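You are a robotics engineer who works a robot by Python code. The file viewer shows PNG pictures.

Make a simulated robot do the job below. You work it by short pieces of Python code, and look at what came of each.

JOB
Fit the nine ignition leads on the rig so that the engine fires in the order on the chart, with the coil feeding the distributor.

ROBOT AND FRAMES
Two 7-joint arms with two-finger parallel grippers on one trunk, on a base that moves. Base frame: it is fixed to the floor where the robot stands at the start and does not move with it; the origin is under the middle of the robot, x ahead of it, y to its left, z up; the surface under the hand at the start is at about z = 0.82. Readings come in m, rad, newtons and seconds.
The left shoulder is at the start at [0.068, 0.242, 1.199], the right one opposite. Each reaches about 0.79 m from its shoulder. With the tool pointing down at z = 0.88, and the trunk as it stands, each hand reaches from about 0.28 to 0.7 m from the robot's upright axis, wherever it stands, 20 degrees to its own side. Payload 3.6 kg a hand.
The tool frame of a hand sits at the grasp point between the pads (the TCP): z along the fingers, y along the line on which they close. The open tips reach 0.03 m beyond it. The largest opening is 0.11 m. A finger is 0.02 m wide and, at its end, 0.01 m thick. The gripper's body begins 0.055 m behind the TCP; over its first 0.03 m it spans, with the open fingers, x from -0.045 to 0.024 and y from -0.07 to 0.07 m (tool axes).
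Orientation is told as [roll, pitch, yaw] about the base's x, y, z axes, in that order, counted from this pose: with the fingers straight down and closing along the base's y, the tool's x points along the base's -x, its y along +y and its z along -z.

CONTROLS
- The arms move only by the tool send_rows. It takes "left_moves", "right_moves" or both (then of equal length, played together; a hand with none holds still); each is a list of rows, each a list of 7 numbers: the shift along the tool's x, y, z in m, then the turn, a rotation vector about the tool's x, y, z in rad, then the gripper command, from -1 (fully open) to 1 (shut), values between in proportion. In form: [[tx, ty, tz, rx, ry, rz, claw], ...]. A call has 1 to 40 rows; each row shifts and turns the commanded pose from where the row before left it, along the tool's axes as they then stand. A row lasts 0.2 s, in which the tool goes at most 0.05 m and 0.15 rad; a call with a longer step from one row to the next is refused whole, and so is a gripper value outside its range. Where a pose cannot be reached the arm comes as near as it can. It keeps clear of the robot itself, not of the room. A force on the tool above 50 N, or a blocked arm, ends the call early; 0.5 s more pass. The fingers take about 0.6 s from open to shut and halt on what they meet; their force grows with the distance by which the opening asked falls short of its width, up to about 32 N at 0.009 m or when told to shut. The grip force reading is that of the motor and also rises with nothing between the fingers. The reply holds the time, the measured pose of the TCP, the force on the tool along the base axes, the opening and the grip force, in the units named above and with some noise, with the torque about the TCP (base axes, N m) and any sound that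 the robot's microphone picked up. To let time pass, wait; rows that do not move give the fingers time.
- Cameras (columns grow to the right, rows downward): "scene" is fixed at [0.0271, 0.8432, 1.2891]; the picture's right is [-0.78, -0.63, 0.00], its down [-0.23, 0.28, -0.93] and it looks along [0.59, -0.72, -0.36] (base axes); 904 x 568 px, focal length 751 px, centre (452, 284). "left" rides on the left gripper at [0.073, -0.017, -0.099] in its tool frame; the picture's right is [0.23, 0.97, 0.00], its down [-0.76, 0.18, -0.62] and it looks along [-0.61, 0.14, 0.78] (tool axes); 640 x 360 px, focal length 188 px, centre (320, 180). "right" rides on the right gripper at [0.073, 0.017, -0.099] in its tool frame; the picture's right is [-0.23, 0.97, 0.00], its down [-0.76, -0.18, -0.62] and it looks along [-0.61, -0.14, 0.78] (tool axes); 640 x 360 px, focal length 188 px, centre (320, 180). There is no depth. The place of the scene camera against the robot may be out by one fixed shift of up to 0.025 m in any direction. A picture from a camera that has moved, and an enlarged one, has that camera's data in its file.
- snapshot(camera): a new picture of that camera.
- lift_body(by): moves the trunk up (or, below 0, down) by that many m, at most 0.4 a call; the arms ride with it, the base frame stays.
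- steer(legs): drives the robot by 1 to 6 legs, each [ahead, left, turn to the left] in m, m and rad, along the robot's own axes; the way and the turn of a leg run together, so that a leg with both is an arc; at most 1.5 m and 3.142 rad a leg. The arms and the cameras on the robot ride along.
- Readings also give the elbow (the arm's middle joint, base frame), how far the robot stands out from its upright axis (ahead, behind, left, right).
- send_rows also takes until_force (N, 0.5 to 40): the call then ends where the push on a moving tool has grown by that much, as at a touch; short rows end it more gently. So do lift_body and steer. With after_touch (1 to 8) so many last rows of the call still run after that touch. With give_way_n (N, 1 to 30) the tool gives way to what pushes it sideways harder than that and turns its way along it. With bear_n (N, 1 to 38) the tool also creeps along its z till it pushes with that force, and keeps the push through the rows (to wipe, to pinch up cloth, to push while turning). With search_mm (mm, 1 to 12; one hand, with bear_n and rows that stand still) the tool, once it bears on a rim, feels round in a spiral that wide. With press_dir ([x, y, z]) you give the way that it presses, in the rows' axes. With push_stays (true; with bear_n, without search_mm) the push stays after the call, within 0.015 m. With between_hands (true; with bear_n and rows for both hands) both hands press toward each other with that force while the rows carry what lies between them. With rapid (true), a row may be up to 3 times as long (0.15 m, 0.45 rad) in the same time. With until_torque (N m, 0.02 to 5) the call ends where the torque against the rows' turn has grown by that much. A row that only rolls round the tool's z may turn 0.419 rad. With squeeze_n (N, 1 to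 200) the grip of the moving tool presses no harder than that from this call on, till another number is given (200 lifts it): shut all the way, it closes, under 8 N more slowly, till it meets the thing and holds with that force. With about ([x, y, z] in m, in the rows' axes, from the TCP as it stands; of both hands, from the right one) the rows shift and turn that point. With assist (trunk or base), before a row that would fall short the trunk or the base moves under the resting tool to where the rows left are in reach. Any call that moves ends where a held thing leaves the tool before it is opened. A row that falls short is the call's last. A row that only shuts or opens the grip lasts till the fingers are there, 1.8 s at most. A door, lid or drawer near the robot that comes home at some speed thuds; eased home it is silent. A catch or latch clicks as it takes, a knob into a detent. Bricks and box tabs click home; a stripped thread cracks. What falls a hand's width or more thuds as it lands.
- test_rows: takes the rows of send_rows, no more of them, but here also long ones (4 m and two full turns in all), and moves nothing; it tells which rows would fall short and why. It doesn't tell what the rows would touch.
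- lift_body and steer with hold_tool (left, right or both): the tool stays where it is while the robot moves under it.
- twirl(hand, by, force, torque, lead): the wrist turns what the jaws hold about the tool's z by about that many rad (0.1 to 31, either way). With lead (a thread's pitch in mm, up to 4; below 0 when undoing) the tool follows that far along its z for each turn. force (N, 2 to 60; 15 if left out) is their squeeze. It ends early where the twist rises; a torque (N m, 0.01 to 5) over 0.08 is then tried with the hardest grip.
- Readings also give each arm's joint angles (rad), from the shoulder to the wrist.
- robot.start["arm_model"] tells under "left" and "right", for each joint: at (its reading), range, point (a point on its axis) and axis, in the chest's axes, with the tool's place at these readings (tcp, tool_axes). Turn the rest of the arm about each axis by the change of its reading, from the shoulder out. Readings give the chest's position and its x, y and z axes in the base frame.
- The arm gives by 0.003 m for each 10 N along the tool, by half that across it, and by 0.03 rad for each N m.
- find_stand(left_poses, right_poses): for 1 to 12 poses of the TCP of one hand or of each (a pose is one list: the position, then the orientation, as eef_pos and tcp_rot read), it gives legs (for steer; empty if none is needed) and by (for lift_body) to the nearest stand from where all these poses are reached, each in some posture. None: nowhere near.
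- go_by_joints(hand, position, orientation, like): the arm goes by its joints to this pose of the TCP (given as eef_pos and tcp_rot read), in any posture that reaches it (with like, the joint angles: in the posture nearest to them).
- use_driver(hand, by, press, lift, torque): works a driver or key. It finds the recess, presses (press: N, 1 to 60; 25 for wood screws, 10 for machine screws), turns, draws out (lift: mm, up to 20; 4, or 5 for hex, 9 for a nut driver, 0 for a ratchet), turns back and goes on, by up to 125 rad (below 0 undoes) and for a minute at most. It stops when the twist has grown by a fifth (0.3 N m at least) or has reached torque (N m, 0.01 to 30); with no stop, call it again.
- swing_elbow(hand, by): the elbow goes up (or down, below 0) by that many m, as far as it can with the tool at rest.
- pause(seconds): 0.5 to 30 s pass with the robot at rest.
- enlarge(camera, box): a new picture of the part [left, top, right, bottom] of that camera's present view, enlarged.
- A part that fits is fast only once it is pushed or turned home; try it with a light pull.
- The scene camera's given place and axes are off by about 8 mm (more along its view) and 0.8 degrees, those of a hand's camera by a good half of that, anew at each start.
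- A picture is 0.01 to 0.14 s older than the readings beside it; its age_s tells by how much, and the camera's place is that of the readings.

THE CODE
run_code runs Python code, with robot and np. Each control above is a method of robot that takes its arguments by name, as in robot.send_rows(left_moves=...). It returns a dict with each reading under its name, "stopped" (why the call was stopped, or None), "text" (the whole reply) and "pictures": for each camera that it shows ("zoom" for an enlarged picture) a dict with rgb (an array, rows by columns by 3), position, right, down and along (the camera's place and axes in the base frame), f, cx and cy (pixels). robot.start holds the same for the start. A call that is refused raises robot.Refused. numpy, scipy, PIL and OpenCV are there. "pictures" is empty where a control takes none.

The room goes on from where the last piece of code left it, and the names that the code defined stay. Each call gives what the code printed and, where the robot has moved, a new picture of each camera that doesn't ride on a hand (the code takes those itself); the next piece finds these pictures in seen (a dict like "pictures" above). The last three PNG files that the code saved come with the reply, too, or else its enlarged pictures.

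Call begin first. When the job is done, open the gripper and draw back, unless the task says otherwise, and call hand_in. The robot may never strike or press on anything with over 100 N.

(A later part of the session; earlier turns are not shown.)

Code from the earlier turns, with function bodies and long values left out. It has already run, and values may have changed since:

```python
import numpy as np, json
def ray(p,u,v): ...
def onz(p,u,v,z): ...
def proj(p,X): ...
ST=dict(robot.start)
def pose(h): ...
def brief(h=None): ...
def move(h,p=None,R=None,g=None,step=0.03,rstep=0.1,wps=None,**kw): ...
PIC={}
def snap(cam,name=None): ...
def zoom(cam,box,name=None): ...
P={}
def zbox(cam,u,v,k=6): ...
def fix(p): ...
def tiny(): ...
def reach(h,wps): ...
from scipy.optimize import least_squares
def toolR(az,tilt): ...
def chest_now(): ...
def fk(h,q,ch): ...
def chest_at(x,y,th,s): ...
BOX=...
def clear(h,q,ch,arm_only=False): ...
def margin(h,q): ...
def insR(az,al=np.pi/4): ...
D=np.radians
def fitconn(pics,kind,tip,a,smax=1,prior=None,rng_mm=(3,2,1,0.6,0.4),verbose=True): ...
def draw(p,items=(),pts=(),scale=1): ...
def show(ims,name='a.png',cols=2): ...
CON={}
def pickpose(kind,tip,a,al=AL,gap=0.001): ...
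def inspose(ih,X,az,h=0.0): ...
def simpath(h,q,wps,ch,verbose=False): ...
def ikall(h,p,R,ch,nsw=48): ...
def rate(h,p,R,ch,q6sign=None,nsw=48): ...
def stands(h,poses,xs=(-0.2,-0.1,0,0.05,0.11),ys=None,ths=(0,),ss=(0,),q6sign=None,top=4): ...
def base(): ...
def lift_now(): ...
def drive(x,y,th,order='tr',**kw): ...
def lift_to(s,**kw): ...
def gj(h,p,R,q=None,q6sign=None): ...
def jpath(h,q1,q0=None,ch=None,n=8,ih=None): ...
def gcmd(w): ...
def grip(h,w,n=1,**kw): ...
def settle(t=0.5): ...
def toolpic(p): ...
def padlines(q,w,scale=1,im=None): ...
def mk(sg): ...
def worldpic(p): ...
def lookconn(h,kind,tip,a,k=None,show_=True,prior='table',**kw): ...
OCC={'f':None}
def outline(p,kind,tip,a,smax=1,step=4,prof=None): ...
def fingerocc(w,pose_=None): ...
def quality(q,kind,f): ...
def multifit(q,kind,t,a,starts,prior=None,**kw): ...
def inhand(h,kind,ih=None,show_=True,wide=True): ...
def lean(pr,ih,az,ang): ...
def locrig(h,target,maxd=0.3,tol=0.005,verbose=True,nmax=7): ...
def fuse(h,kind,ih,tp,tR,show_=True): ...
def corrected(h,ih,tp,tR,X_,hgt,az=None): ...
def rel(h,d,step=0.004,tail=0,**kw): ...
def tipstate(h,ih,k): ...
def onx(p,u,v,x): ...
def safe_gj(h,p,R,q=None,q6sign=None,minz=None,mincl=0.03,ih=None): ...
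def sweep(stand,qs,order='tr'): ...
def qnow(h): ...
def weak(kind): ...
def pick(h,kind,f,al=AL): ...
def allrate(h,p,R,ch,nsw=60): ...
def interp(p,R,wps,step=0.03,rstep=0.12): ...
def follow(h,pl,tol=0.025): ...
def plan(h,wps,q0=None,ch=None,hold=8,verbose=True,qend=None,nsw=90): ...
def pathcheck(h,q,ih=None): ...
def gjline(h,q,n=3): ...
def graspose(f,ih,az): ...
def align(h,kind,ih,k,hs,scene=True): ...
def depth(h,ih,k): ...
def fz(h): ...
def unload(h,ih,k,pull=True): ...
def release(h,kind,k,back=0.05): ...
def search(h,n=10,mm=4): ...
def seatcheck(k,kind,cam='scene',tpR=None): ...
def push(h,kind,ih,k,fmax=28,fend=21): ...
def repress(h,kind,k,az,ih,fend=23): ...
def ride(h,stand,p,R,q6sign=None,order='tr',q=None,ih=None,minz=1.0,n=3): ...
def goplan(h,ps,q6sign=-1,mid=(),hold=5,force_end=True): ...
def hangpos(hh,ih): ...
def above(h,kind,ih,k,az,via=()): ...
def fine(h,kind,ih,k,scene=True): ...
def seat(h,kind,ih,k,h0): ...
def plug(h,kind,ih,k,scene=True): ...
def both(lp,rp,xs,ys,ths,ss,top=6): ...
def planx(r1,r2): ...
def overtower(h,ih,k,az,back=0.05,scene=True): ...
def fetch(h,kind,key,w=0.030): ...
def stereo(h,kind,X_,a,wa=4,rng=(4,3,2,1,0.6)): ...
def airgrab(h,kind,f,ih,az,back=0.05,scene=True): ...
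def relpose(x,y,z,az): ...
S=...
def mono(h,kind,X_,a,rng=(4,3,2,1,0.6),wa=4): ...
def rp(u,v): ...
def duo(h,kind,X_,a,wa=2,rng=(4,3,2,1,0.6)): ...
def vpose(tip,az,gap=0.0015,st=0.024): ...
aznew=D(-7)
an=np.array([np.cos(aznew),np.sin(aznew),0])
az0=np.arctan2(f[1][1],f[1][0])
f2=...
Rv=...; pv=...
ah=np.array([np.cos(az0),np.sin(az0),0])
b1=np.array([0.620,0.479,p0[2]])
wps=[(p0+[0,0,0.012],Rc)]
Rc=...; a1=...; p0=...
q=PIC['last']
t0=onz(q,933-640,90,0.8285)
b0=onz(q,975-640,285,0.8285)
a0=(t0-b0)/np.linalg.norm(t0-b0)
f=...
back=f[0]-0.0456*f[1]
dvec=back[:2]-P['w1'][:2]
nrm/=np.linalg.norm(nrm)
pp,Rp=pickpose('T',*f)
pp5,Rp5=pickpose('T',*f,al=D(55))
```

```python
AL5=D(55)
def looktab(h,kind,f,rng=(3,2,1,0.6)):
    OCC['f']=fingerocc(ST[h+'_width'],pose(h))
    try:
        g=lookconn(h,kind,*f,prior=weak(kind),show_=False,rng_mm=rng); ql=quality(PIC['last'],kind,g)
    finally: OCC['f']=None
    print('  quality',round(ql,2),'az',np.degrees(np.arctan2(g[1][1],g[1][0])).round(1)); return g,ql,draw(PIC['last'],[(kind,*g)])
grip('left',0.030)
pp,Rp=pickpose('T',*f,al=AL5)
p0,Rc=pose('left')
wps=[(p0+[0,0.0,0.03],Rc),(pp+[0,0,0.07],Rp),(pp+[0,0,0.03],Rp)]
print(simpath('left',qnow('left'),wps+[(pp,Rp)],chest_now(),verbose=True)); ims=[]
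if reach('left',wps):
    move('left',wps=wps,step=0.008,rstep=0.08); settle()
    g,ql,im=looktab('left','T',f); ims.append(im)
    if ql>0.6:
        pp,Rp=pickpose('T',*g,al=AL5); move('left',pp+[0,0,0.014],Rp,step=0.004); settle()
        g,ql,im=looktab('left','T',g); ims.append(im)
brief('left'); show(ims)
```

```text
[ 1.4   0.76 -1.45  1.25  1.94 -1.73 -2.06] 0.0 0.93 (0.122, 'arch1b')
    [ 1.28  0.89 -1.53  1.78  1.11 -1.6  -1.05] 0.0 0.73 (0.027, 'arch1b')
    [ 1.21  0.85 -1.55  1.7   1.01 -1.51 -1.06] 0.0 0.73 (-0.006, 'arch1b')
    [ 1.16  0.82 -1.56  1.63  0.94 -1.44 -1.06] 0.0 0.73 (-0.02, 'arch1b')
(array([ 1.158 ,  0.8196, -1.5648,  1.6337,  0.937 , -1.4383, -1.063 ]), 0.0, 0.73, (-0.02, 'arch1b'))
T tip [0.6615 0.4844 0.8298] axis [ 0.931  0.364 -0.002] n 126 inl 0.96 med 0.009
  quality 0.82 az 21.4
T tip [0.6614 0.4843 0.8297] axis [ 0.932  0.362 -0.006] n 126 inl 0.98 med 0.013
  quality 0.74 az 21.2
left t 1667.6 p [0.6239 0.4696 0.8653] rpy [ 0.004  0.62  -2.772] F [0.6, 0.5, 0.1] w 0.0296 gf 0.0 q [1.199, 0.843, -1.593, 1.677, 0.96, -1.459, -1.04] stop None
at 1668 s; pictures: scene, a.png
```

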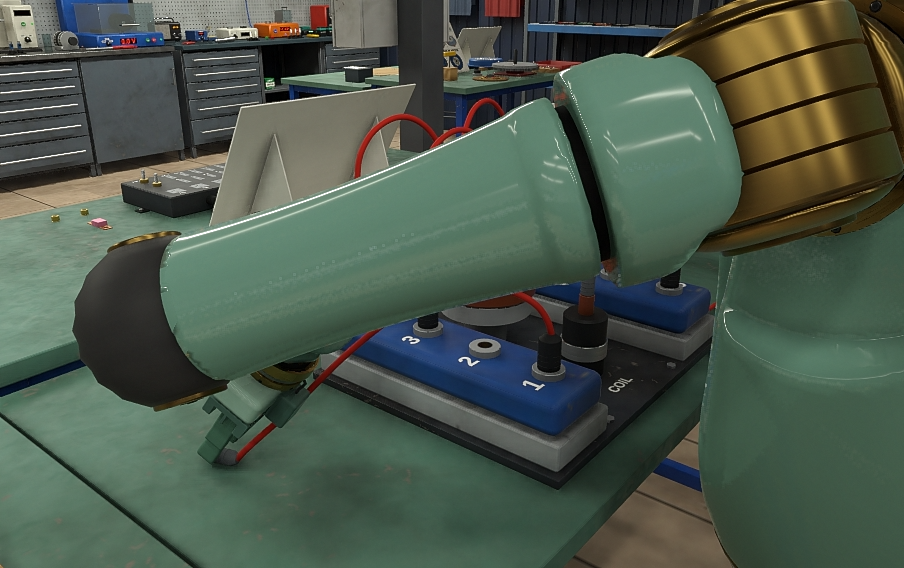

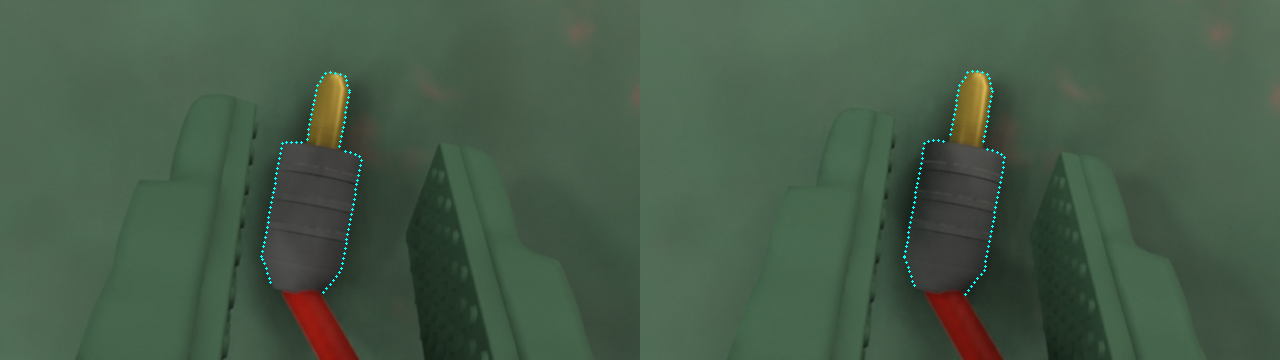

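```python
gb=(g[0]-0.0027*g[1],g[1]); pp,Rp=pickpose('T',*gb,al=AL5)
move('left',pp+[0,0,0.005],Rp,step=0.003); settle()
g2,ql,im=looktab('left','T',g,rng=(2,1,0.6))
if np.linalg.norm(g2[0]-g[0])<0.002:
    r=rel('left',[0,0,-0.009],step=0.0015,until_force=2.5)
    p0,Rc=pose('left'); cz=(p0+Rc@[-0.01,0,0.03])[2]; print('corner z',cz.round(4),'F',ST['left_contact_force'])
    if cz<0.824:
        if r['stopped']: rel('left',[0,0,0.0008])
        grip('left',0.0); settle(); print('width',ST['left_width'])
        p0,Rc=pose('left'); ih0=(Rc.T@(np.r_[g2[0][:2],0.8284]-p0),Rc.T@np.r_[g2[1][:2],0]); print(ih0)
        rel('left',[0,0,0.015],step=0.005); settle()
        ihL=inhand('left','T',ih0); print(ihL)
else: show([im])
```

```text
T tip [0.6613 0.4843 0.8286] axis [ 0.932  0.363 -0.013] n 126 inl 0.96 med 0.008
  quality 0.77 az 21.3
  >> stopped in row 6 (left hand): the force on the tool changed by as much as was asked; the commanded pose now lies on the row's line, as far along as the tool got
corner z 0.8199 F [-1.0, 0.7, 1.4]
width 0.0145
(array([0.0237, 0.0001, 0.0438]), array([0.8224, 0.0054, 0.5687]))
T tip [ 0.0229 -0.0003  0.0442] axis [0.825 0.001 0.565] n 81 inl 1.0 med 0.003
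  quality 0.9
  in-hand angle 55.6 grasp pt [-0.0035 -0.0003  0.0262]
(array([ 0.0229, -0.0003,  0.0442]), array([0.825 , 0.0005, 0.5651]))
at 1674 s; pictures: scene, a.png
```

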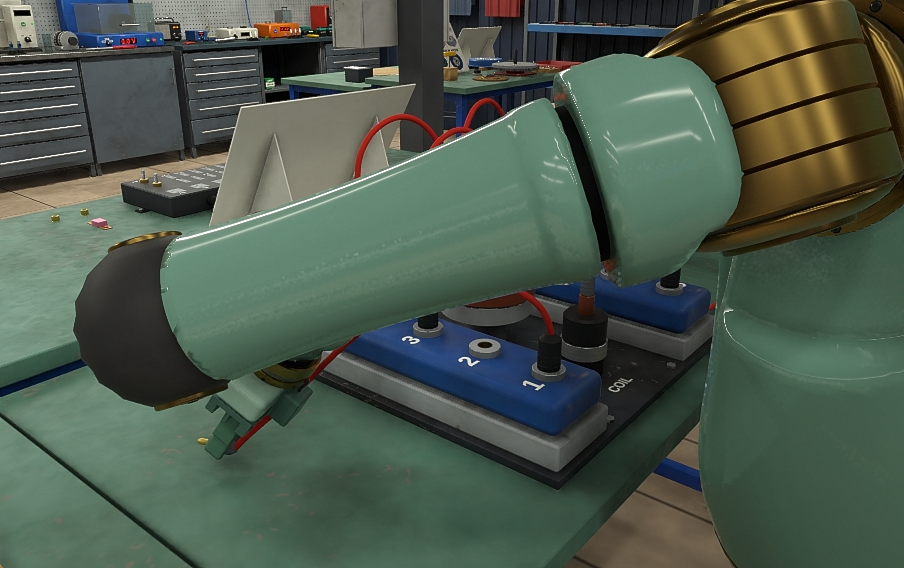

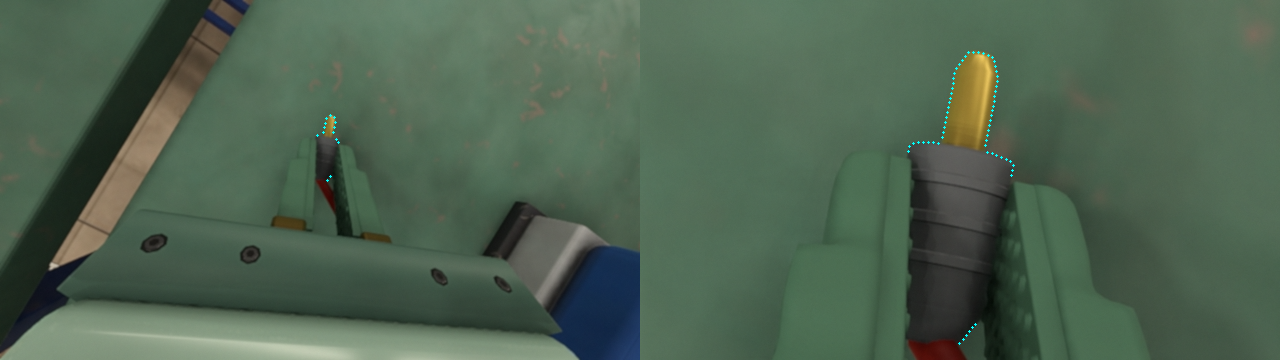

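```python
for k in('arch1','arch1b','arch1c'): BOX.pop(k,None)
BOX['b1']=((0.375,0.21,0.8),(0.405,0.24,0.97))
def tp_(tip,R,ih): return (np.array(tip)-R@ih[0],R)
azA=D(-52)
W=[tp_([0.655,0.48,0.93],toolR(D(30),D(28)),ihL),tp_([0.64,0.47,1.02],toolR(D(48),D(15)),ihL),tp_([0.60,0.44,1.08],toolR(D(65),D(-5)),ihL),
   lean(inspose(ihL,[0.55,0.39,1.10],D(-92)),ihL,D(226),D(30)),lean(inspose(ihL,[0.49,0.30,1.12],D(-72)),ihL,D(218),D(18)),
   lean(inspose(ihL,[0.50,0.19,1.09],D(-58)),ihL,D(180),D(8)),inspose(ihL,P['t1']+[-0.02,0.025,0.05],azA),inspose(ihL,P['t1'],azA,0.022),inspose(ihL,P['t1'],azA,-0.016)]
Bt=P['w1']+[0,0,0.04]
q=qnow('left')
for w in W:
    q,e,mg,cl=simpath('left',q,[w],chest_now()); bk=w[0]+w[1]@(ihL[0]-0.0456*ihL[1])
    print(q.round(2),e,mg,cl,clear('left',q,chest_now()),'dist',np.linalg.norm(bk-Bt).round(3),'pin',(w[1]@ihL[1]).round(2))
if reach('left',W[:3]):
    move('left',wps=W[:3],step=0.012,rstep=0.07); settle(); brief('left')
    show([draw(snap('left')),draw(snap('right'))])
```

```text
[ 1.37  0.85 -1.48  1.75  1.42 -1.81 -0.92] 0.0 0.76 (0.103, 'A4') (0.093, 'A4') dist 0.324 pin [ 0.86  0.5  -0.11]
[ 1.62  0.78 -1.46  1.6   2.   -2.11 -0.61] 0.0 0.75 (0.084, 'A4') (0.066, 'A4') dist 0.317 pin [ 0.63  0.7  -0.33]
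[ 1.79  0.8  -1.47  1.51  2.45 -2.12 -0.36] 0.0 0.41 (0.103, 'A4') (0.077, 'A4') dist 0.308 pin [ 0.33  0.7  -0.63]
[ 1.55  1.17 -1.19  2.03  2.14 -1.4  -0.34] 0.0 0.47 (0.162, 'A4') (0.128, 'A4') dist 0.277 pin [ 0.35  0.36 -0.87]
[ 1.55  1.12 -1.21  2.4   1.6  -1.14  0.46] 0.0002 0.11 (0.161, 'scam') (0.128, 'A3') dist 0.236 pin [ 0.24  0.19 -0.95]
[ 1.39  0.74 -1.28  2.34  1.04 -1.25  1.14] 0.0 0.11 (0.142, 'A3') (0.052, 'A3') dist 0.21 pin [ 0.14 -0.   -0.99]
[ 1.29  0.51 -1.34  2.04  0.92 -1.23  1.21] 0.0 0.27 (0.074, 'A3') (-0.007, 'A3') dist 0.203 pin [-0. -0. -1.]
[ 1.25  0.42 -1.36  1.88  0.85 -1.14  1.15] 0.0 0.63 (0.052, 'A3') (-0.018, 'A3') dist 0.218 pin [-0. -0. -1.]
[ 1.17  0.42 -1.38  1.84  0.74 -1.06  1.12] 0.0 0.67 (0.052, 'A3') (-0.018, 'A3') dist 0.206 pin [-0. -0. -1.]
left t 1680.2 p [0.5901 0.4238 1.126 ] rpy [ 0.001 -0.087 -2.007] F [-0.6, -0.6, -0.2] w 0.0145 gf 31.6 q [1.794, 0.813, -1.471, 1.529, 2.45, -2.122, -0.358] stop None
at 1680 s; pictures: scene, a.png
```

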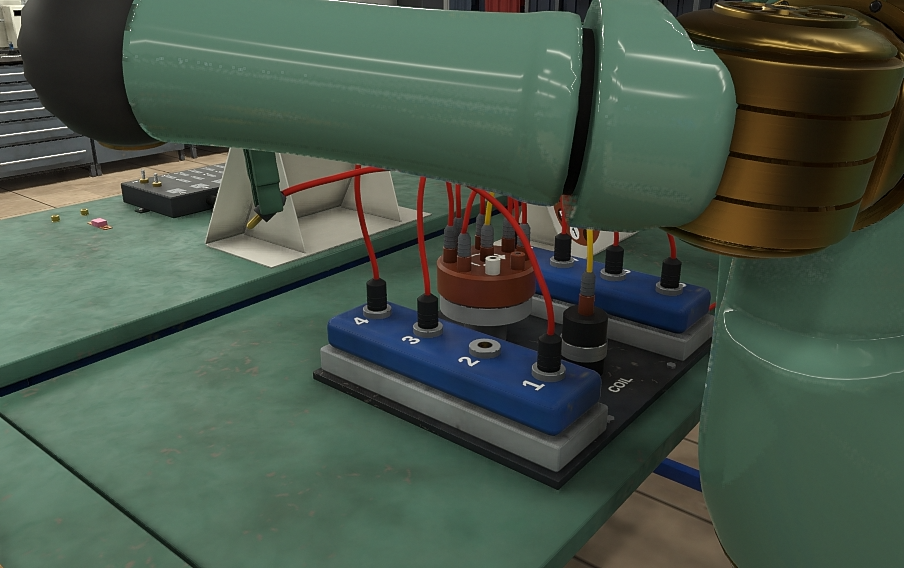

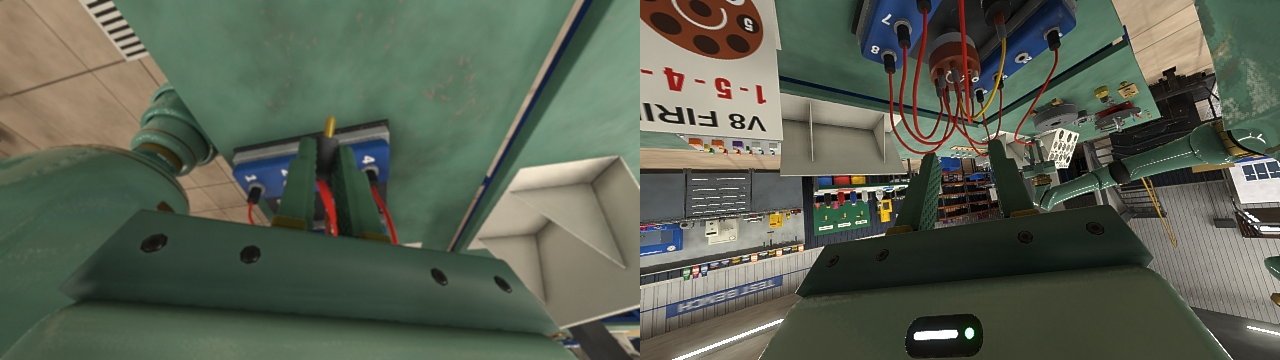

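```python
if reach('left',W[3:6]):
    move('left',wps=W[3:5],step=0.012,rstep=0.07); settle(); brief('left'); a1=draw(snap('scene'))[:400,250:750]
    move('left',wps=W[5:6],step=0.012,rstep=0.07); settle(); brief('left')
    pr_=worldpic(snap('right')); u_,v_=proj(pr_,[0.47,0.2,1.1])
    show([a1,draw(snap('left')),draw(zoom('right',zbox('right',u_,v_,2.2)))],cols=3)
```

```text
left t 1685.0 p [0.4738 0.3142 1.165 ] rpy [ 0.443 -0.812 -1.607] F [0.8, 0.8, -0.3] w 0.0145 gf 32.1 q [1.536, 1.119, -1.206, 2.405, 1.592, -1.133, 0.457] stop None
left t 1687.9 p [0.4825 0.2095 1.1311] rpy [ 0.233 -1.034 -1.213] F [0.7, 0.4, 0.2] w 0.0145 gf 31.9 q [1.391, 0.744, -1.278, 2.344, 1.035, -1.251, 1.143] stop None
at 1688 s; pictures: scene, a.png
```

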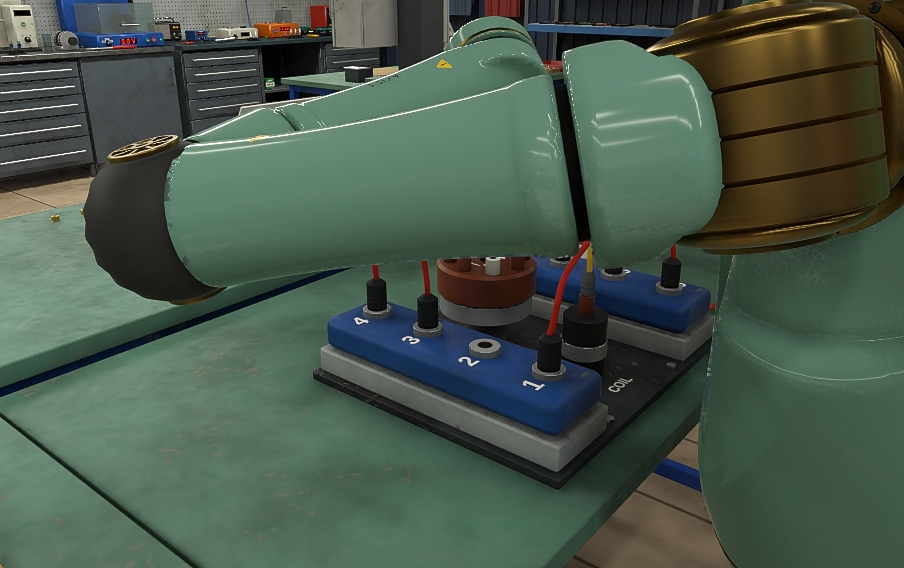

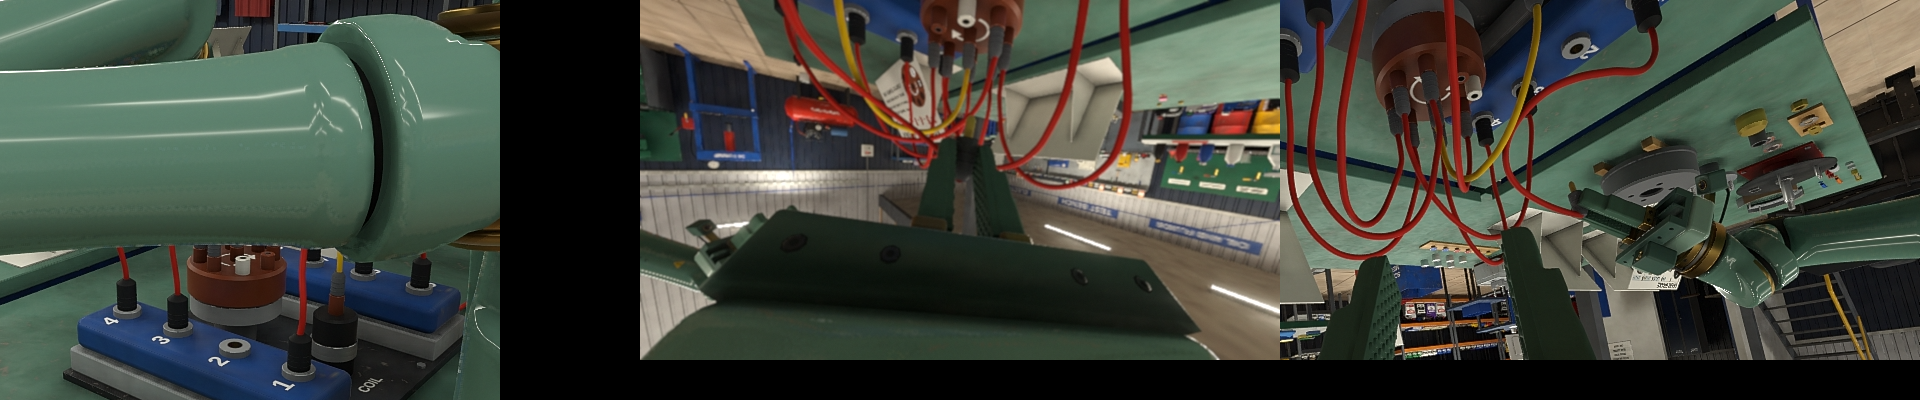

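```python
p0,Rc=pose('left')
chn=chest_at(0.0,0.05,D(-10),0.12)
print(simpath('left',qnow('left'),[(p0,Rc,chest_at(0.03,0.25,D(-10),0.12)),(p0,Rc,chn),(W[7][0],W[7][1],chn),(W[8][0],W[8][1],chn)],chest_now(),verbose=True))
print(sweep((0.0,0.05,-10),{'right':qnow('right')}))
lift_to(0.12,hold_tool='left'); brief('left')
b=base(); drive(0.0,0.05,np.degrees(b[2]),hold_tool='left'); settle(); brief()
tiny()
```

```text
[ 1.13  0.75 -1.36  2.22  0.73 -1.02  1.03] 0.0 0.19 (0.141, 'A3')
    [ 1.26  1.39 -1.51  2.21  1.24 -0.37  0.16] 0.0002 0.19 (0.141, 'A3')
    [ 1.06  0.96 -1.43  1.87  0.88 -0.5   0.62] 0.0002 0.19 (0.052, 'A3')
    [ 0.98  0.92 -1.42  1.79  0.79 -0.42  0.6 ] 0.0002 0.19 (0.052, 'A3')
(array([ 0.9789,  0.9169, -1.4247,  1.7899,  0.7879, -0.4208,  0.6015]), 0.0002, 0.19, (0.052, 'A3'))
{'right': (0.22, 'A6b')}
lift 0.12 None
left t 1689.9 p [0.4827 0.2105 1.1309] rpy [ 0.231 -1.034 -1.213] F [0.4, 0.9, -0.2] w 0.0145 gf 32.5 q [1.134, 0.74, -1.367, 2.22, 0.724, -1.044, 1.051] stop None
base [ 0.0008  0.0555 -0.185 ] None
left t 1695.1 p [0.4828 0.2124 1.1314] rpy [ 0.233 -1.034 -1.215] F [-0.2, 0.4, 0.4] w 0.0145 gf 32.1 q [1.227, 1.407, -1.478, 2.22, 1.225, -0.379, 0.19] stop None
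right t 1695.1 p [ 0.3211 -0.372   1.3591] rpy [-0.009 -0.781  0.868] F [-0.1, 0.2, 0.1] w 0.0399 gf 0.1 q [1.189, 1.398, -0.463, 1.841, 2.707, -1.89, 0.141] stop None
at 1695 s; pictures: scene, z.png
```

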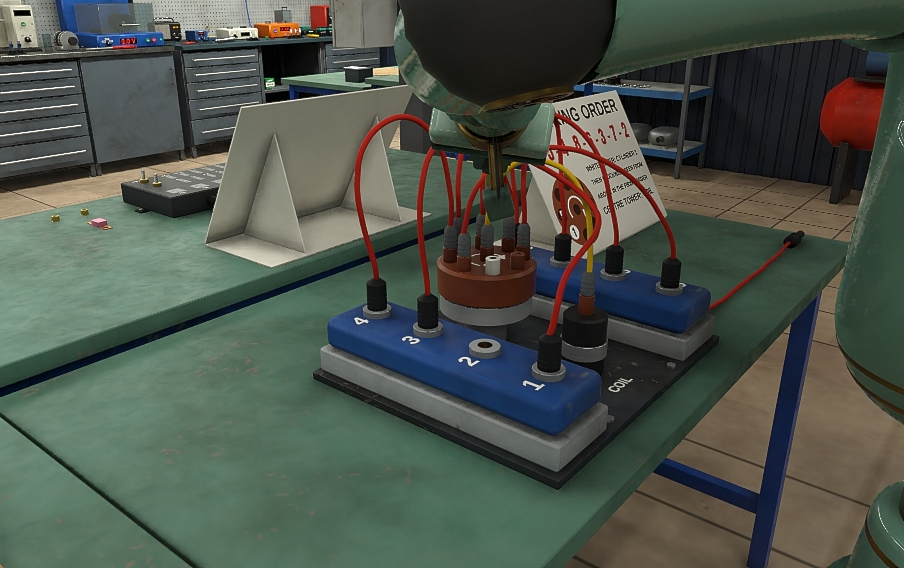

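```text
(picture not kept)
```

```python
wps=[(np.array([0.33,-0.03,1.22]),insR(D(35),D(35)))]
print(simpath('right',qnow('right'),wps,chest_now()))
if reach('right',wps): move('right',wps=wps,step=0.03)
settle(); pr_=worldpic(snap('right')); u_,v_=proj(pr_,[0.47,0.14,1.05])
qr=worldpic(zoom('right',zbox('right',u_,v_,2))); qs=fix(zoom('scene',zbox('scene',520,230,2.2)))
show([draw(qr,scale=1.5),draw(qs)])
```

```text
(array([ 1.5078,  0.5201, -1.2213,  2.4123,  1.7771, -1.8639,  1.6261]), 0.0001, 0.05, (0.228, 'A5b'))
at 1699 s; pictures: scene, a.png
```

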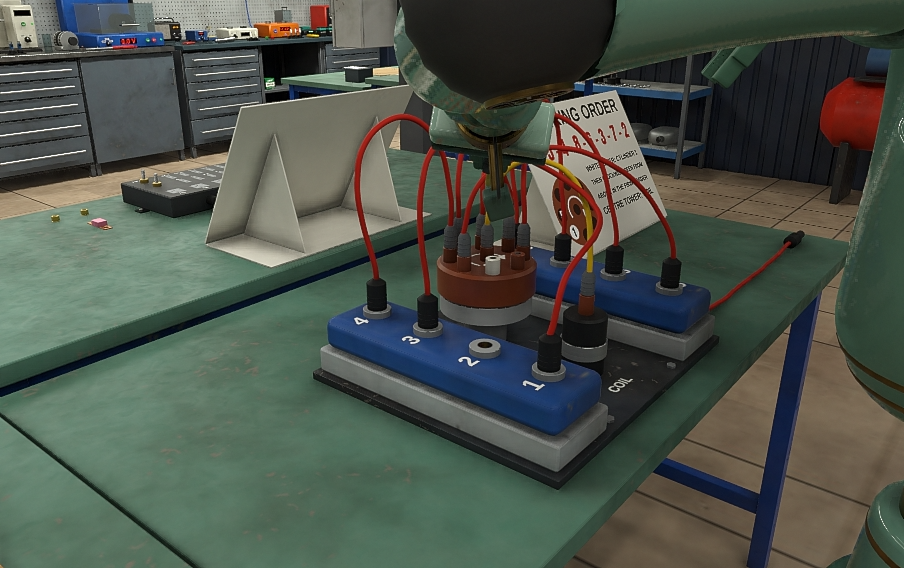

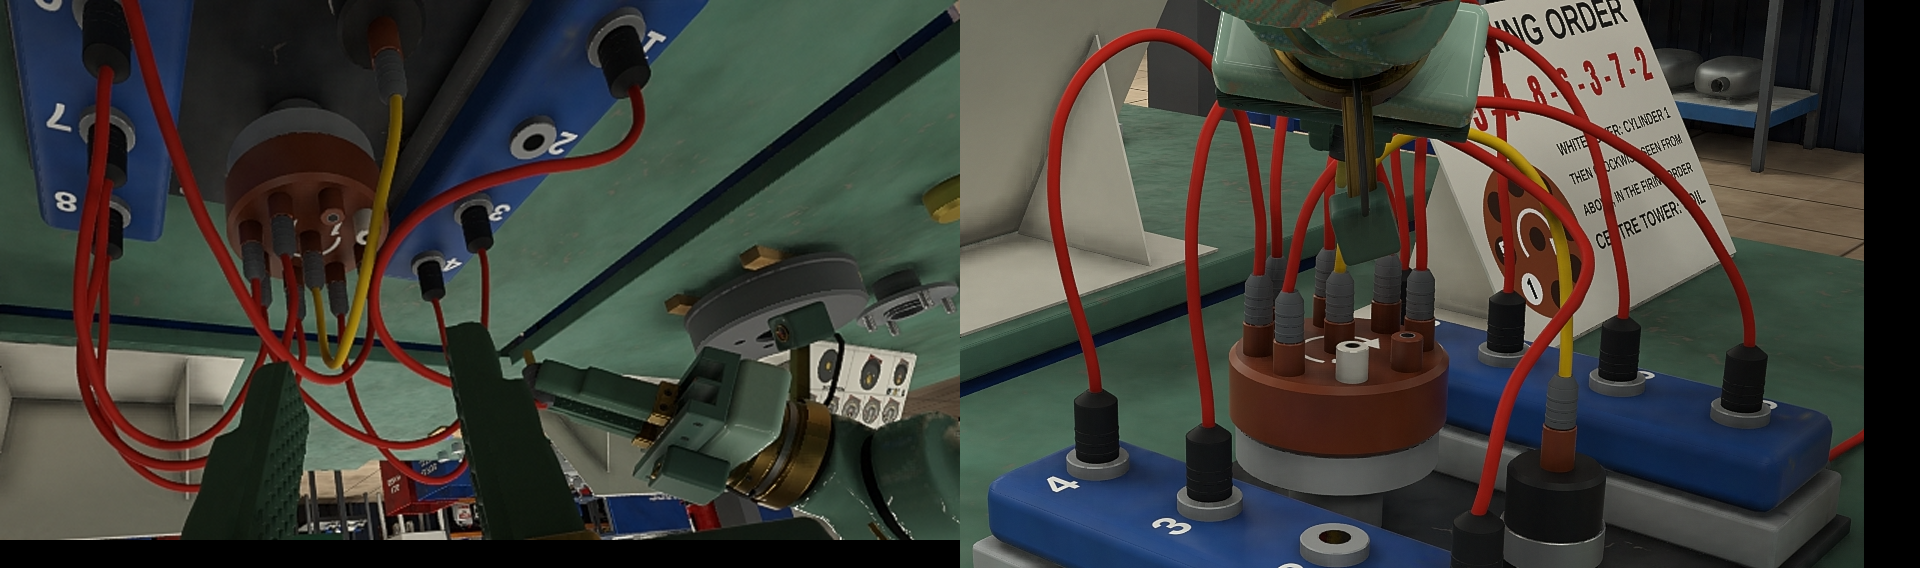

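```python
def look2(c=(0.49,0.14,1.06)):
    pr_=worldpic(snap('right')); u_,v_=proj(pr_,c)
    qr=worldpic(zoom('right',zbox('right',u_,v_,2))); qs=fix(zoom('scene',zbox('scene',520,210,2.0)))
    return [draw(qr,scale=1.5),draw(qs)]
rel('right',[0.0,0.035,0.03],step=0.02)
w=inspose(ihL,P['t1']+[-0.012,0.016,0.06],azA)
if reach('left',[w]): move('left',wps=[w],step=0.008,rstep=0.05)
settle(2); brief('left'); show(look2())
```

```text
left t 1705.0 p [0.5295 0.1403 1.0726] rpy [ 0.007 -0.974 -0.912] F [0.0, -0.2, 0.0] w 0.0145 gf 31.9 q [1.1, 1.052, -1.396, 1.995, 0.955, -0.569, 0.635] stop None
at 1705 s; pictures: scene, a.png
```

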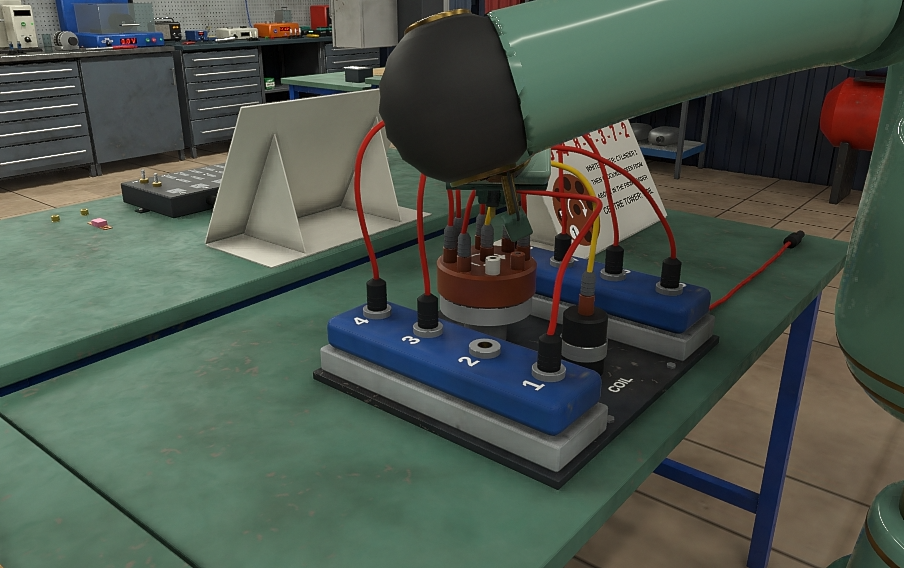

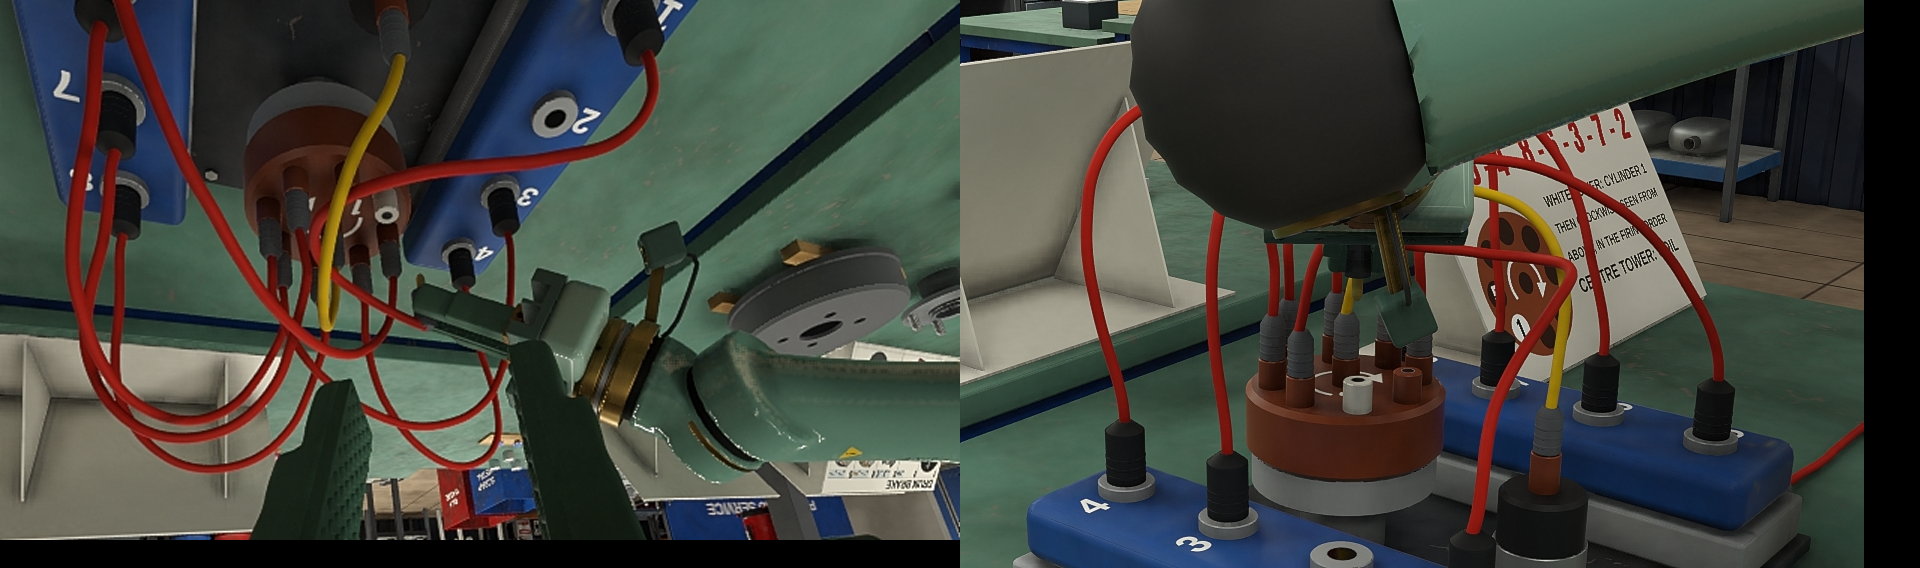

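```python
wps=[(np.array([0.33,-0.22,1.28]),insR(D(50),D(40)))]
if reach('right',wps): move('right',wps=wps,step=0.03)
if reach('left',[W[5]]): move('left',wps=[W[5]],step=0.01,rstep=0.06)
b=base(); drive(0.03,0.25,np.degrees(b[2]),hold_tool='left'); settle()
wt=inspose(ihL,[0.525,0.375,1.0],D(-92))
print(simpath('left',qnow('left'),[W[4],inspose(ihL,[0.52,0.37,1.08],D(-88)),wt],chest_now(),verbose=True))
if reach('left',[W[4],inspose(ihL,[0.52,0.37,1.08],D(-88)),wt]):
    move('left',wps=[W[4]],step=0.012,rstep=0.07); settle(1); ims=look2((0.45,0.28,1.1))
    move('left',wps=[inspose(ihL,[0.52,0.37,1.08],D(-88)),wt],step=0.012,rstep=0.07); settle(2); ims2=look2((0.45,0.28,1.08))
    show([ims[0],ims2[0]])
brief()
```

```text
base [ 0.0345  0.2538 -0.184 ] None
    [ 1.37  1.12 -1.43  2.35  1.25 -0.9   0.41] 0.0 0.17 (0.157, 'scam')
    [ 1.27  1.2  -1.41  1.82  2.51 -0.95 -0.89] 0.0 0.17 (0.138, 'scam')
    [ 1.07  1.09 -1.37  1.63  2.57 -0.99 -1.14] 0.0001 0.17 (0.138, 'scam')
(array([ 1.0744,  1.0949, -1.3666,  1.6258,  2.5729, -0.9927, -1.1376]), 0.0001, 0.17, (0.138, 'scam'))
left t 1723.9 p [0.5278 0.3985 1.0453] rpy [ 0.004 -0.969 -1.611] F [1.0, 0.2, 0.7] w 0.0145 gf 32.4 q [1.07, 1.094, -1.363, 1.628, 2.569, -0.991, -1.138] stop None
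right t 1723.9 p [ 0.3606 -0.0231  1.2802] rpy [ 0.004 -0.697  0.861] F [-0.4, -0.1, -0.4] w 0.0399 gf 0.0 q [1.105, 1.148, -0.548, 2.279, 2.278, -1.698, 0.543] stop None
at 1724 s; pictures: scene, a.png
```

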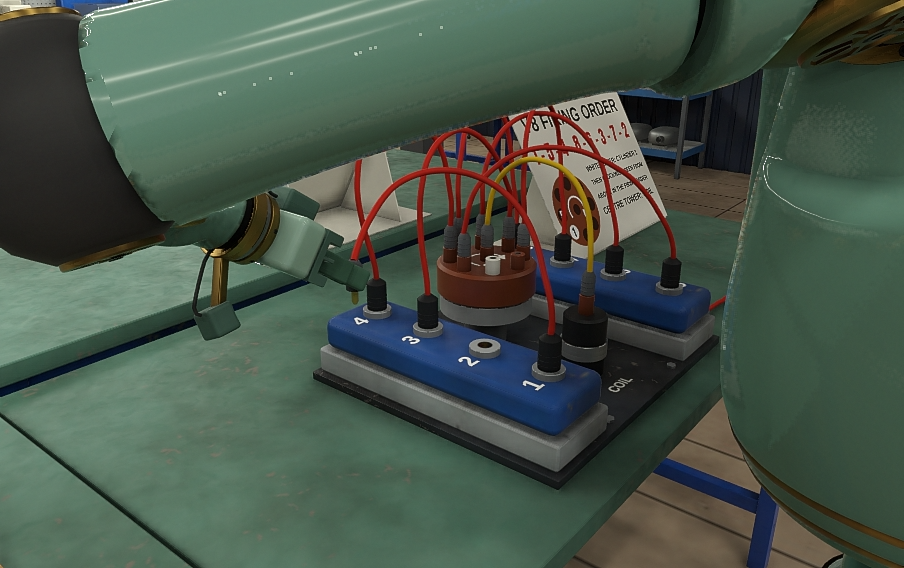

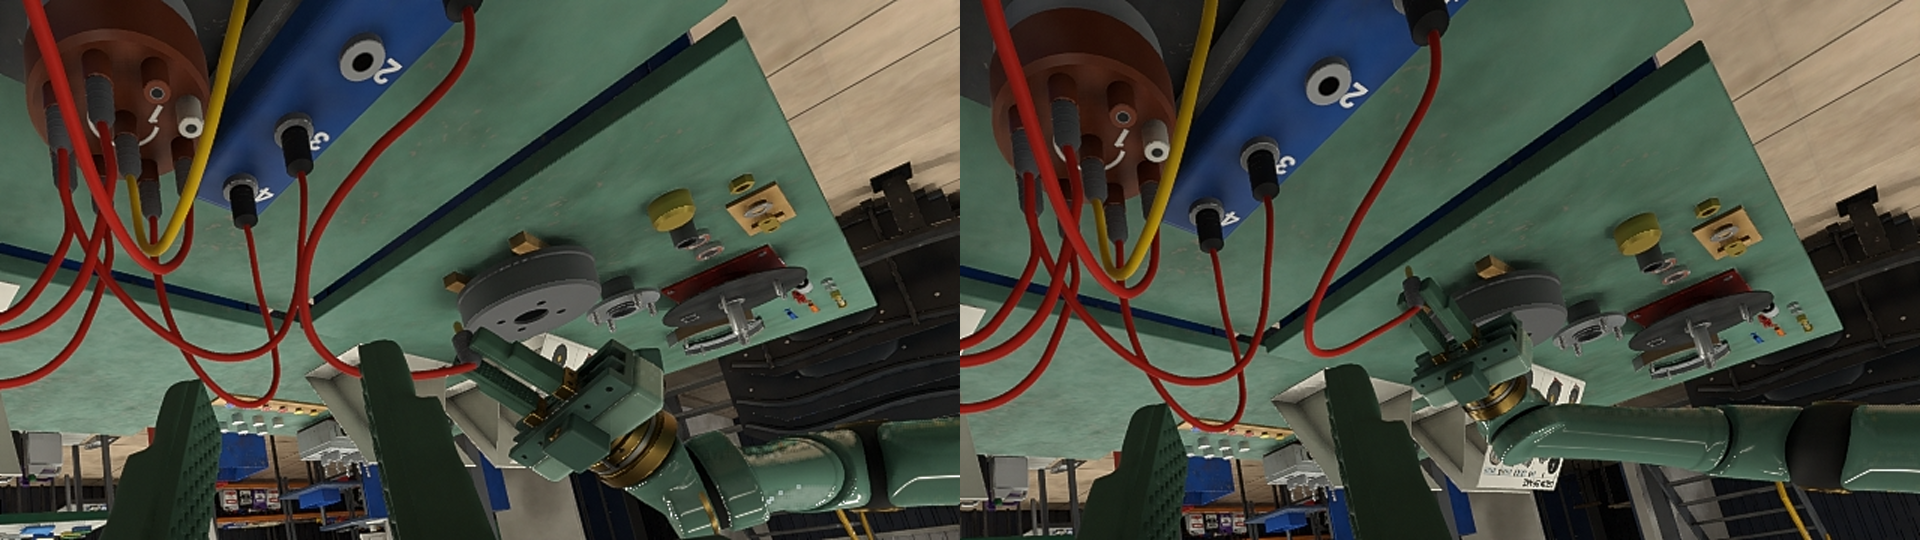

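```python
def redmask(p):
    im=p['rgb'].astype(float); return (im[...,0]>90)&(im[...,0]>2.6*im[...,1])&(im[...,0]>2.6*im[...,2])
def look3(c=(0.47,0.29,1.06)):
    pr_=worldpic(snap('right')); u_,v_=proj(pr_,c)
    qr=worldpic(zoom('right',zbox('right',u_,v_,2.2))); p0,Rc=pose('left'); bk=p0+Rc@(ihL[0]-0.0456*ihL[1])
    pts=[Bt+(bk-Bt)*t+[0,0,hh] for t,hh in[(0,0),(0.02,0.05),(0.08,0.1),(0.25,0.145),(0.5,0.16),(0.75,0.135),(0.92,0.08),(1,0)]]
    return draw(qr,pts=pts)
ims=[]
for tipz,psi,X2 in[(0.954,-92,(0.525,0.375)),(0.954,-50,(0.525,0.375)),(0.954,-105,(0.525,0.375))]:
    w=inspose(ihL,[*X2,tipz],D(psi)); sp=simpath('left',qnow('left'),[w],chest_now()); print(sp)
    if sp[3][0]>0.02 and reach('left',[w]):
        move('left',wps=[w],step=0.008,rstep=0.06); settle(3); ims.append(look3())
show(ims,cols=3)
```

```text
(array([ 0.9604,  1.0317, -1.3314,  1.5288,  2.5689, -0.9751, -1.2469]), 0.0001, 0.29, (0.159, 'scam'))
(array([ 0.5592,  1.1453, -1.0686,  2.0352,  0.7077, -0.4356,  0.5748]), 0.0002, 0.39, (0.098, 'scam'))
(array([ 0.942 ,  0.9018, -1.1963,  1.322 ,  2.629 , -1.3733, -1.2389]), 0.0002, 0.23, (0.117, 'scam'))
at 1742 s; pictures: scene, a.png
```

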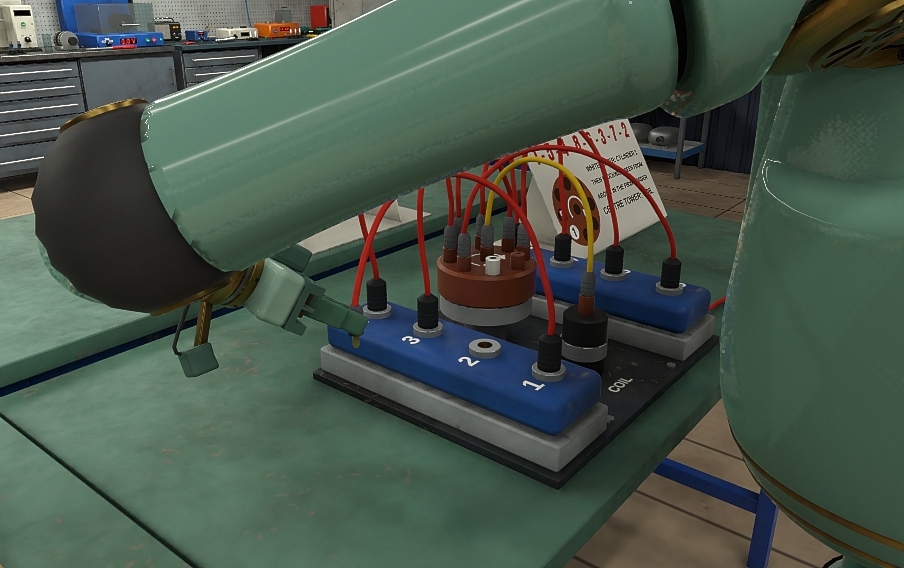

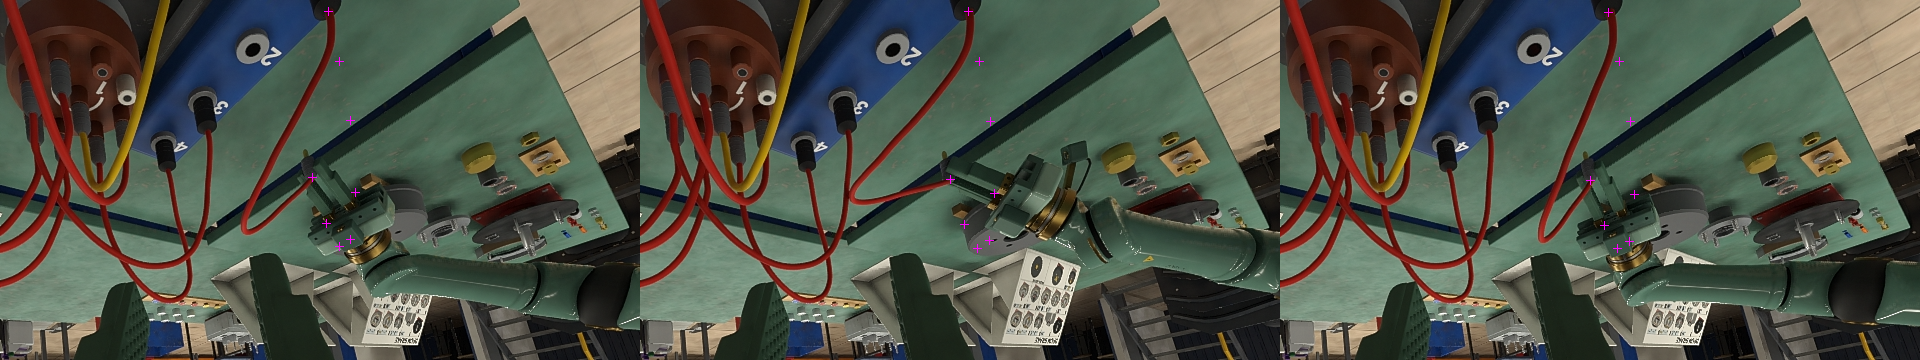

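```python
bkT=ihL[0]-0.0456*ihL[1]
def wristpath(h,qA,qZ,XA,XZ,ch,n=10):
    q=qA.copy(); out=[]
    for t in np.linspace(0,1,n+1)[1:]:
        w=qA[4:]+t*(qZ-qA)[4:]; X=XA+t*(XZ-XA); ql=qA+t*(qZ-qA)
        def res(x):
            p_,R_,_,_=fk(h,np.r_[x,w],ch); return np.r_[(p_+R_@bkT-X)*30,(x-ql[:4])*0.5]
        s=least_squares(res,q[:4]); q=np.r_[s.x,w]; out.append(q)
    return out
stL=(-0.06,0.10,-10.5); chL=chest_at(stL[0],stL[1],D(stL[2]),0.20)
A_=tp_([0.585,0.30,1.25],toolR(D(10),D(45)),ihL); Z_=lean(inspose(ihL,[0.53,0.155,1.19],D(-20)),ihL,D(85),D(45))
rA=rate('left',*A_,chL,-1); rZ=rate('left',*Z_,chL,1); print(rA,rZ)
azA=D(-20)
qs_=wristpath('left',rA[1],rZ[1],A_[0]+A_[1]@bkT,Z_[0]+Z_[1]@bkT,chL)
for q in qs_:
    p_,R_,_,_=fk('left',q,chL); print(q.round(2),round(margin('left',q),2),'back',(p_+R_@bkT).round(3),np.linalg.norm(p_+R_@bkT-Bt).round(3),'z',R_[:,2].round(2),'exit',(-R_@ihL[1]).round(2),clear('left',q,chL))
print(simpath('left',qs_[-1],[inspose(ihL,[0.52,0.135,1.07],azA),inspose(ihL,P['t1'],azA,0.022),inspose(ihL,P['t1'],azA,-0.016)],chL,verbose=True))
tiny()
```

```text
(1.04, array([ 1.2525,  0.8736, -1.1331,  1.8972,  1.2674, -1.8915, -1.3052]), 0.92, 0.245, array([0.2626, 0.5121, 1.3387])) (0.55, array([ 1.6492,  0.9804, -2.1069,  1.9671,  2.4966,  0.6045, -0.4427]), 0.37, 0.228, array([0.2502, 0.5377, 1.3968]))
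[ 1.33  0.94 -1.2   1.85  1.39 -1.64 -1.22] 0.66 back [0.54  0.282 1.24 ] 0.327 z [ 0.63 -0.04 -0.77] exit [-0.96 -0.29 -0.03] (0.139, 'A3')
[ 1.4   1.   -1.28  1.8   1.51 -1.39 -1.13] 0.71 back [0.539 0.271 1.238] 0.323 z [ 0.56 -0.21 -0.8 ] exit [-0.91 -0.38  0.17] (0.142, 'A3')
[ 1.44  1.05 -1.38  1.76  1.64 -1.14 -1.05] 0.76 back [0.538 0.261 1.236] 0.319 z [ 0.51 -0.38 -0.77] exit [-0.82 -0.42  0.4 ] (0.14, 'A3')
[ 1.47  1.09 -1.48  1.73  1.76 -0.89 -0.96] 0.78 back [0.538 0.25  1.234] 0.316 z [ 0.48 -0.52 -0.7 ] exit [-0.68 -0.38  0.62] (0.128, 'A3')
[ 1.49  1.12 -1.6   1.73  1.88 -0.64 -0.87] 0.79 back [0.537 0.24  1.232] 0.313 z [ 0.48 -0.64 -0.61] exit [-0.52 -0.27  0.81] (0.115, 'A3')
[ 1.51  1.13 -1.72  1.75  2.   -0.39 -0.79] 0.77 back [0.536 0.229 1.23 ] 0.311 z [ 0.5  -0.71 -0.5 ] exit [-0.35 -0.1   0.93] (0.101, 'A3')
[ 1.53  1.13 -1.83  1.79  2.13 -0.14 -0.7 ] 0.73 back [0.535 0.219 1.228] 0.309 z [ 0.54 -0.74 -0.39] exit [-0.18  0.11  0.98] (0.087, 'A3')
[ 1.56  1.1  -1.94  1.84  2.25  0.11 -0.62] 0.61 back [0.534 0.208 1.226] 0.307 z [ 0.61 -0.73 -0.31] exit [-0.05  0.34  0.94] (0.075, 'A3')
[ 1.6   1.05 -2.03  1.91  2.37  0.35 -0.53] 0.49 back [0.534 0.198 1.224] 0.306 z [ 0.68 -0.69 -0.26] exit [0.04 0.54 0.84] (0.067, 'A3')
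[ 1.65  0.98 -2.11  1.97  2.5   0.6  -0.44] 0.37 back [0.533 0.187 1.222] 0.305 z [ 0.75 -0.62 -0.25] exit [0.06 0.7  0.71] (0.071, 'A3')
    [ 1.6   0.58 -2.19  1.87  2.86  1.12 -1.52] 0.0377 0.0 (0.115, 'A5a')
    [ 1.06  0.51 -1.63  1.49  2.86  0.98 -1.89] 0.0377 0.0 (0.04, 'AY')
    [ 0.98  0.46 -1.62  1.37  2.86  0.89 -1.83] 0.0377 0.0 (0.035, 'AY')
(array([ 0.9787,  0.4637, -1.6155,  1.3668,  2.8554,  0.8943, -1.8279]), 0.0377, 0.0, (0.035, 'AY'))
at 1742 s; pictures: z.png
```

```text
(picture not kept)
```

```python
fin=inspose(ihL,P['t1'],azA,-0.016)
for stL in[(-0.06,0.10,-10.5),(-0.06,0.2,-10.5),(-0.06,0.0,-10.5),(-0.1,0.25,-10.5)]:
  for s_ in(0.12,0.2):
    chL=chest_at(stL[0],stL[1],D(stL[2]),s_); Q,E=ikall('left',*fin,chL,48); k=(Q[:,5]>0)&(Q[:,4]<0); Q,E=Q[k],E[k]
    if not len(Q): print(stL,s_,None); continue
    m=np.array([margin('left',q) for q in Q]); i=m.argmax(); print(stL,s_,Q[i].round(2),m[i].round(2),E[i].round(2))
    for ang,tipx in[(0,[0.53,0.15,1.19]),(20,[0.53,0.15,1.19])]:
        Z_=lean(inspose(ihL,tipx,D(-10)),ihL,D(130),D(ang)); print('    ',simpath('left',Q[i],[inspose(ihL,[0.52,0.135,1.07],azA),Z_],chL))
tiny()
```

```text
(-0.06, 0.1, -10.5) 0.12 None
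(-0.06, 0.1, -10.5) 0.2 None
(-0.06, 0.2, -10.5) 0.12 None
(-0.06, 0.2, -10.5) 0.2 None
(-0.06, 0.0, -10.5) 0.12 None
(-0.06, 0.0, -10.5) 0.2 None
(-0.1, 0.25, -10.5) 0.12 [ 1.6  -0.15 -2.47  1.03 -2.74  0.74 -1.29] 0.1 [0.27 0.36 1.29]
     (array([ 2.1713,  0.0545, -2.2473,  1.527 , -2.3695,  1.0857, -1.6312]), 0.0002, 0.09, (0.048, 'AY'))
     (array([ 2.2291,  0.009 , -2.4549,  1.7368, -2.8573,  1.1336, -0.8814]), 0.012, 0.0, (0.048, 'AY'))
(-0.1, 0.25, -10.5) 0.2 [ 1.21 -0.25 -2.39  0.49 -2.74  0.53 -1.42] 0.12 [0.22 0.34 1.27]
     (array([ 1.9359,  0.0354, -2.264 ,  1.4547, -2.5749,  1.0975, -1.5359]), 0.0065, 0.0, (0.048, 'AY'))
     (array([ 2.06  , -0.1495, -2.5606,  1.6252, -2.8573,  1.1203, -0.6344]), 0.0387, 0.0, (0.048, 'AY'))
at 1742 s; pictures: z.png
```

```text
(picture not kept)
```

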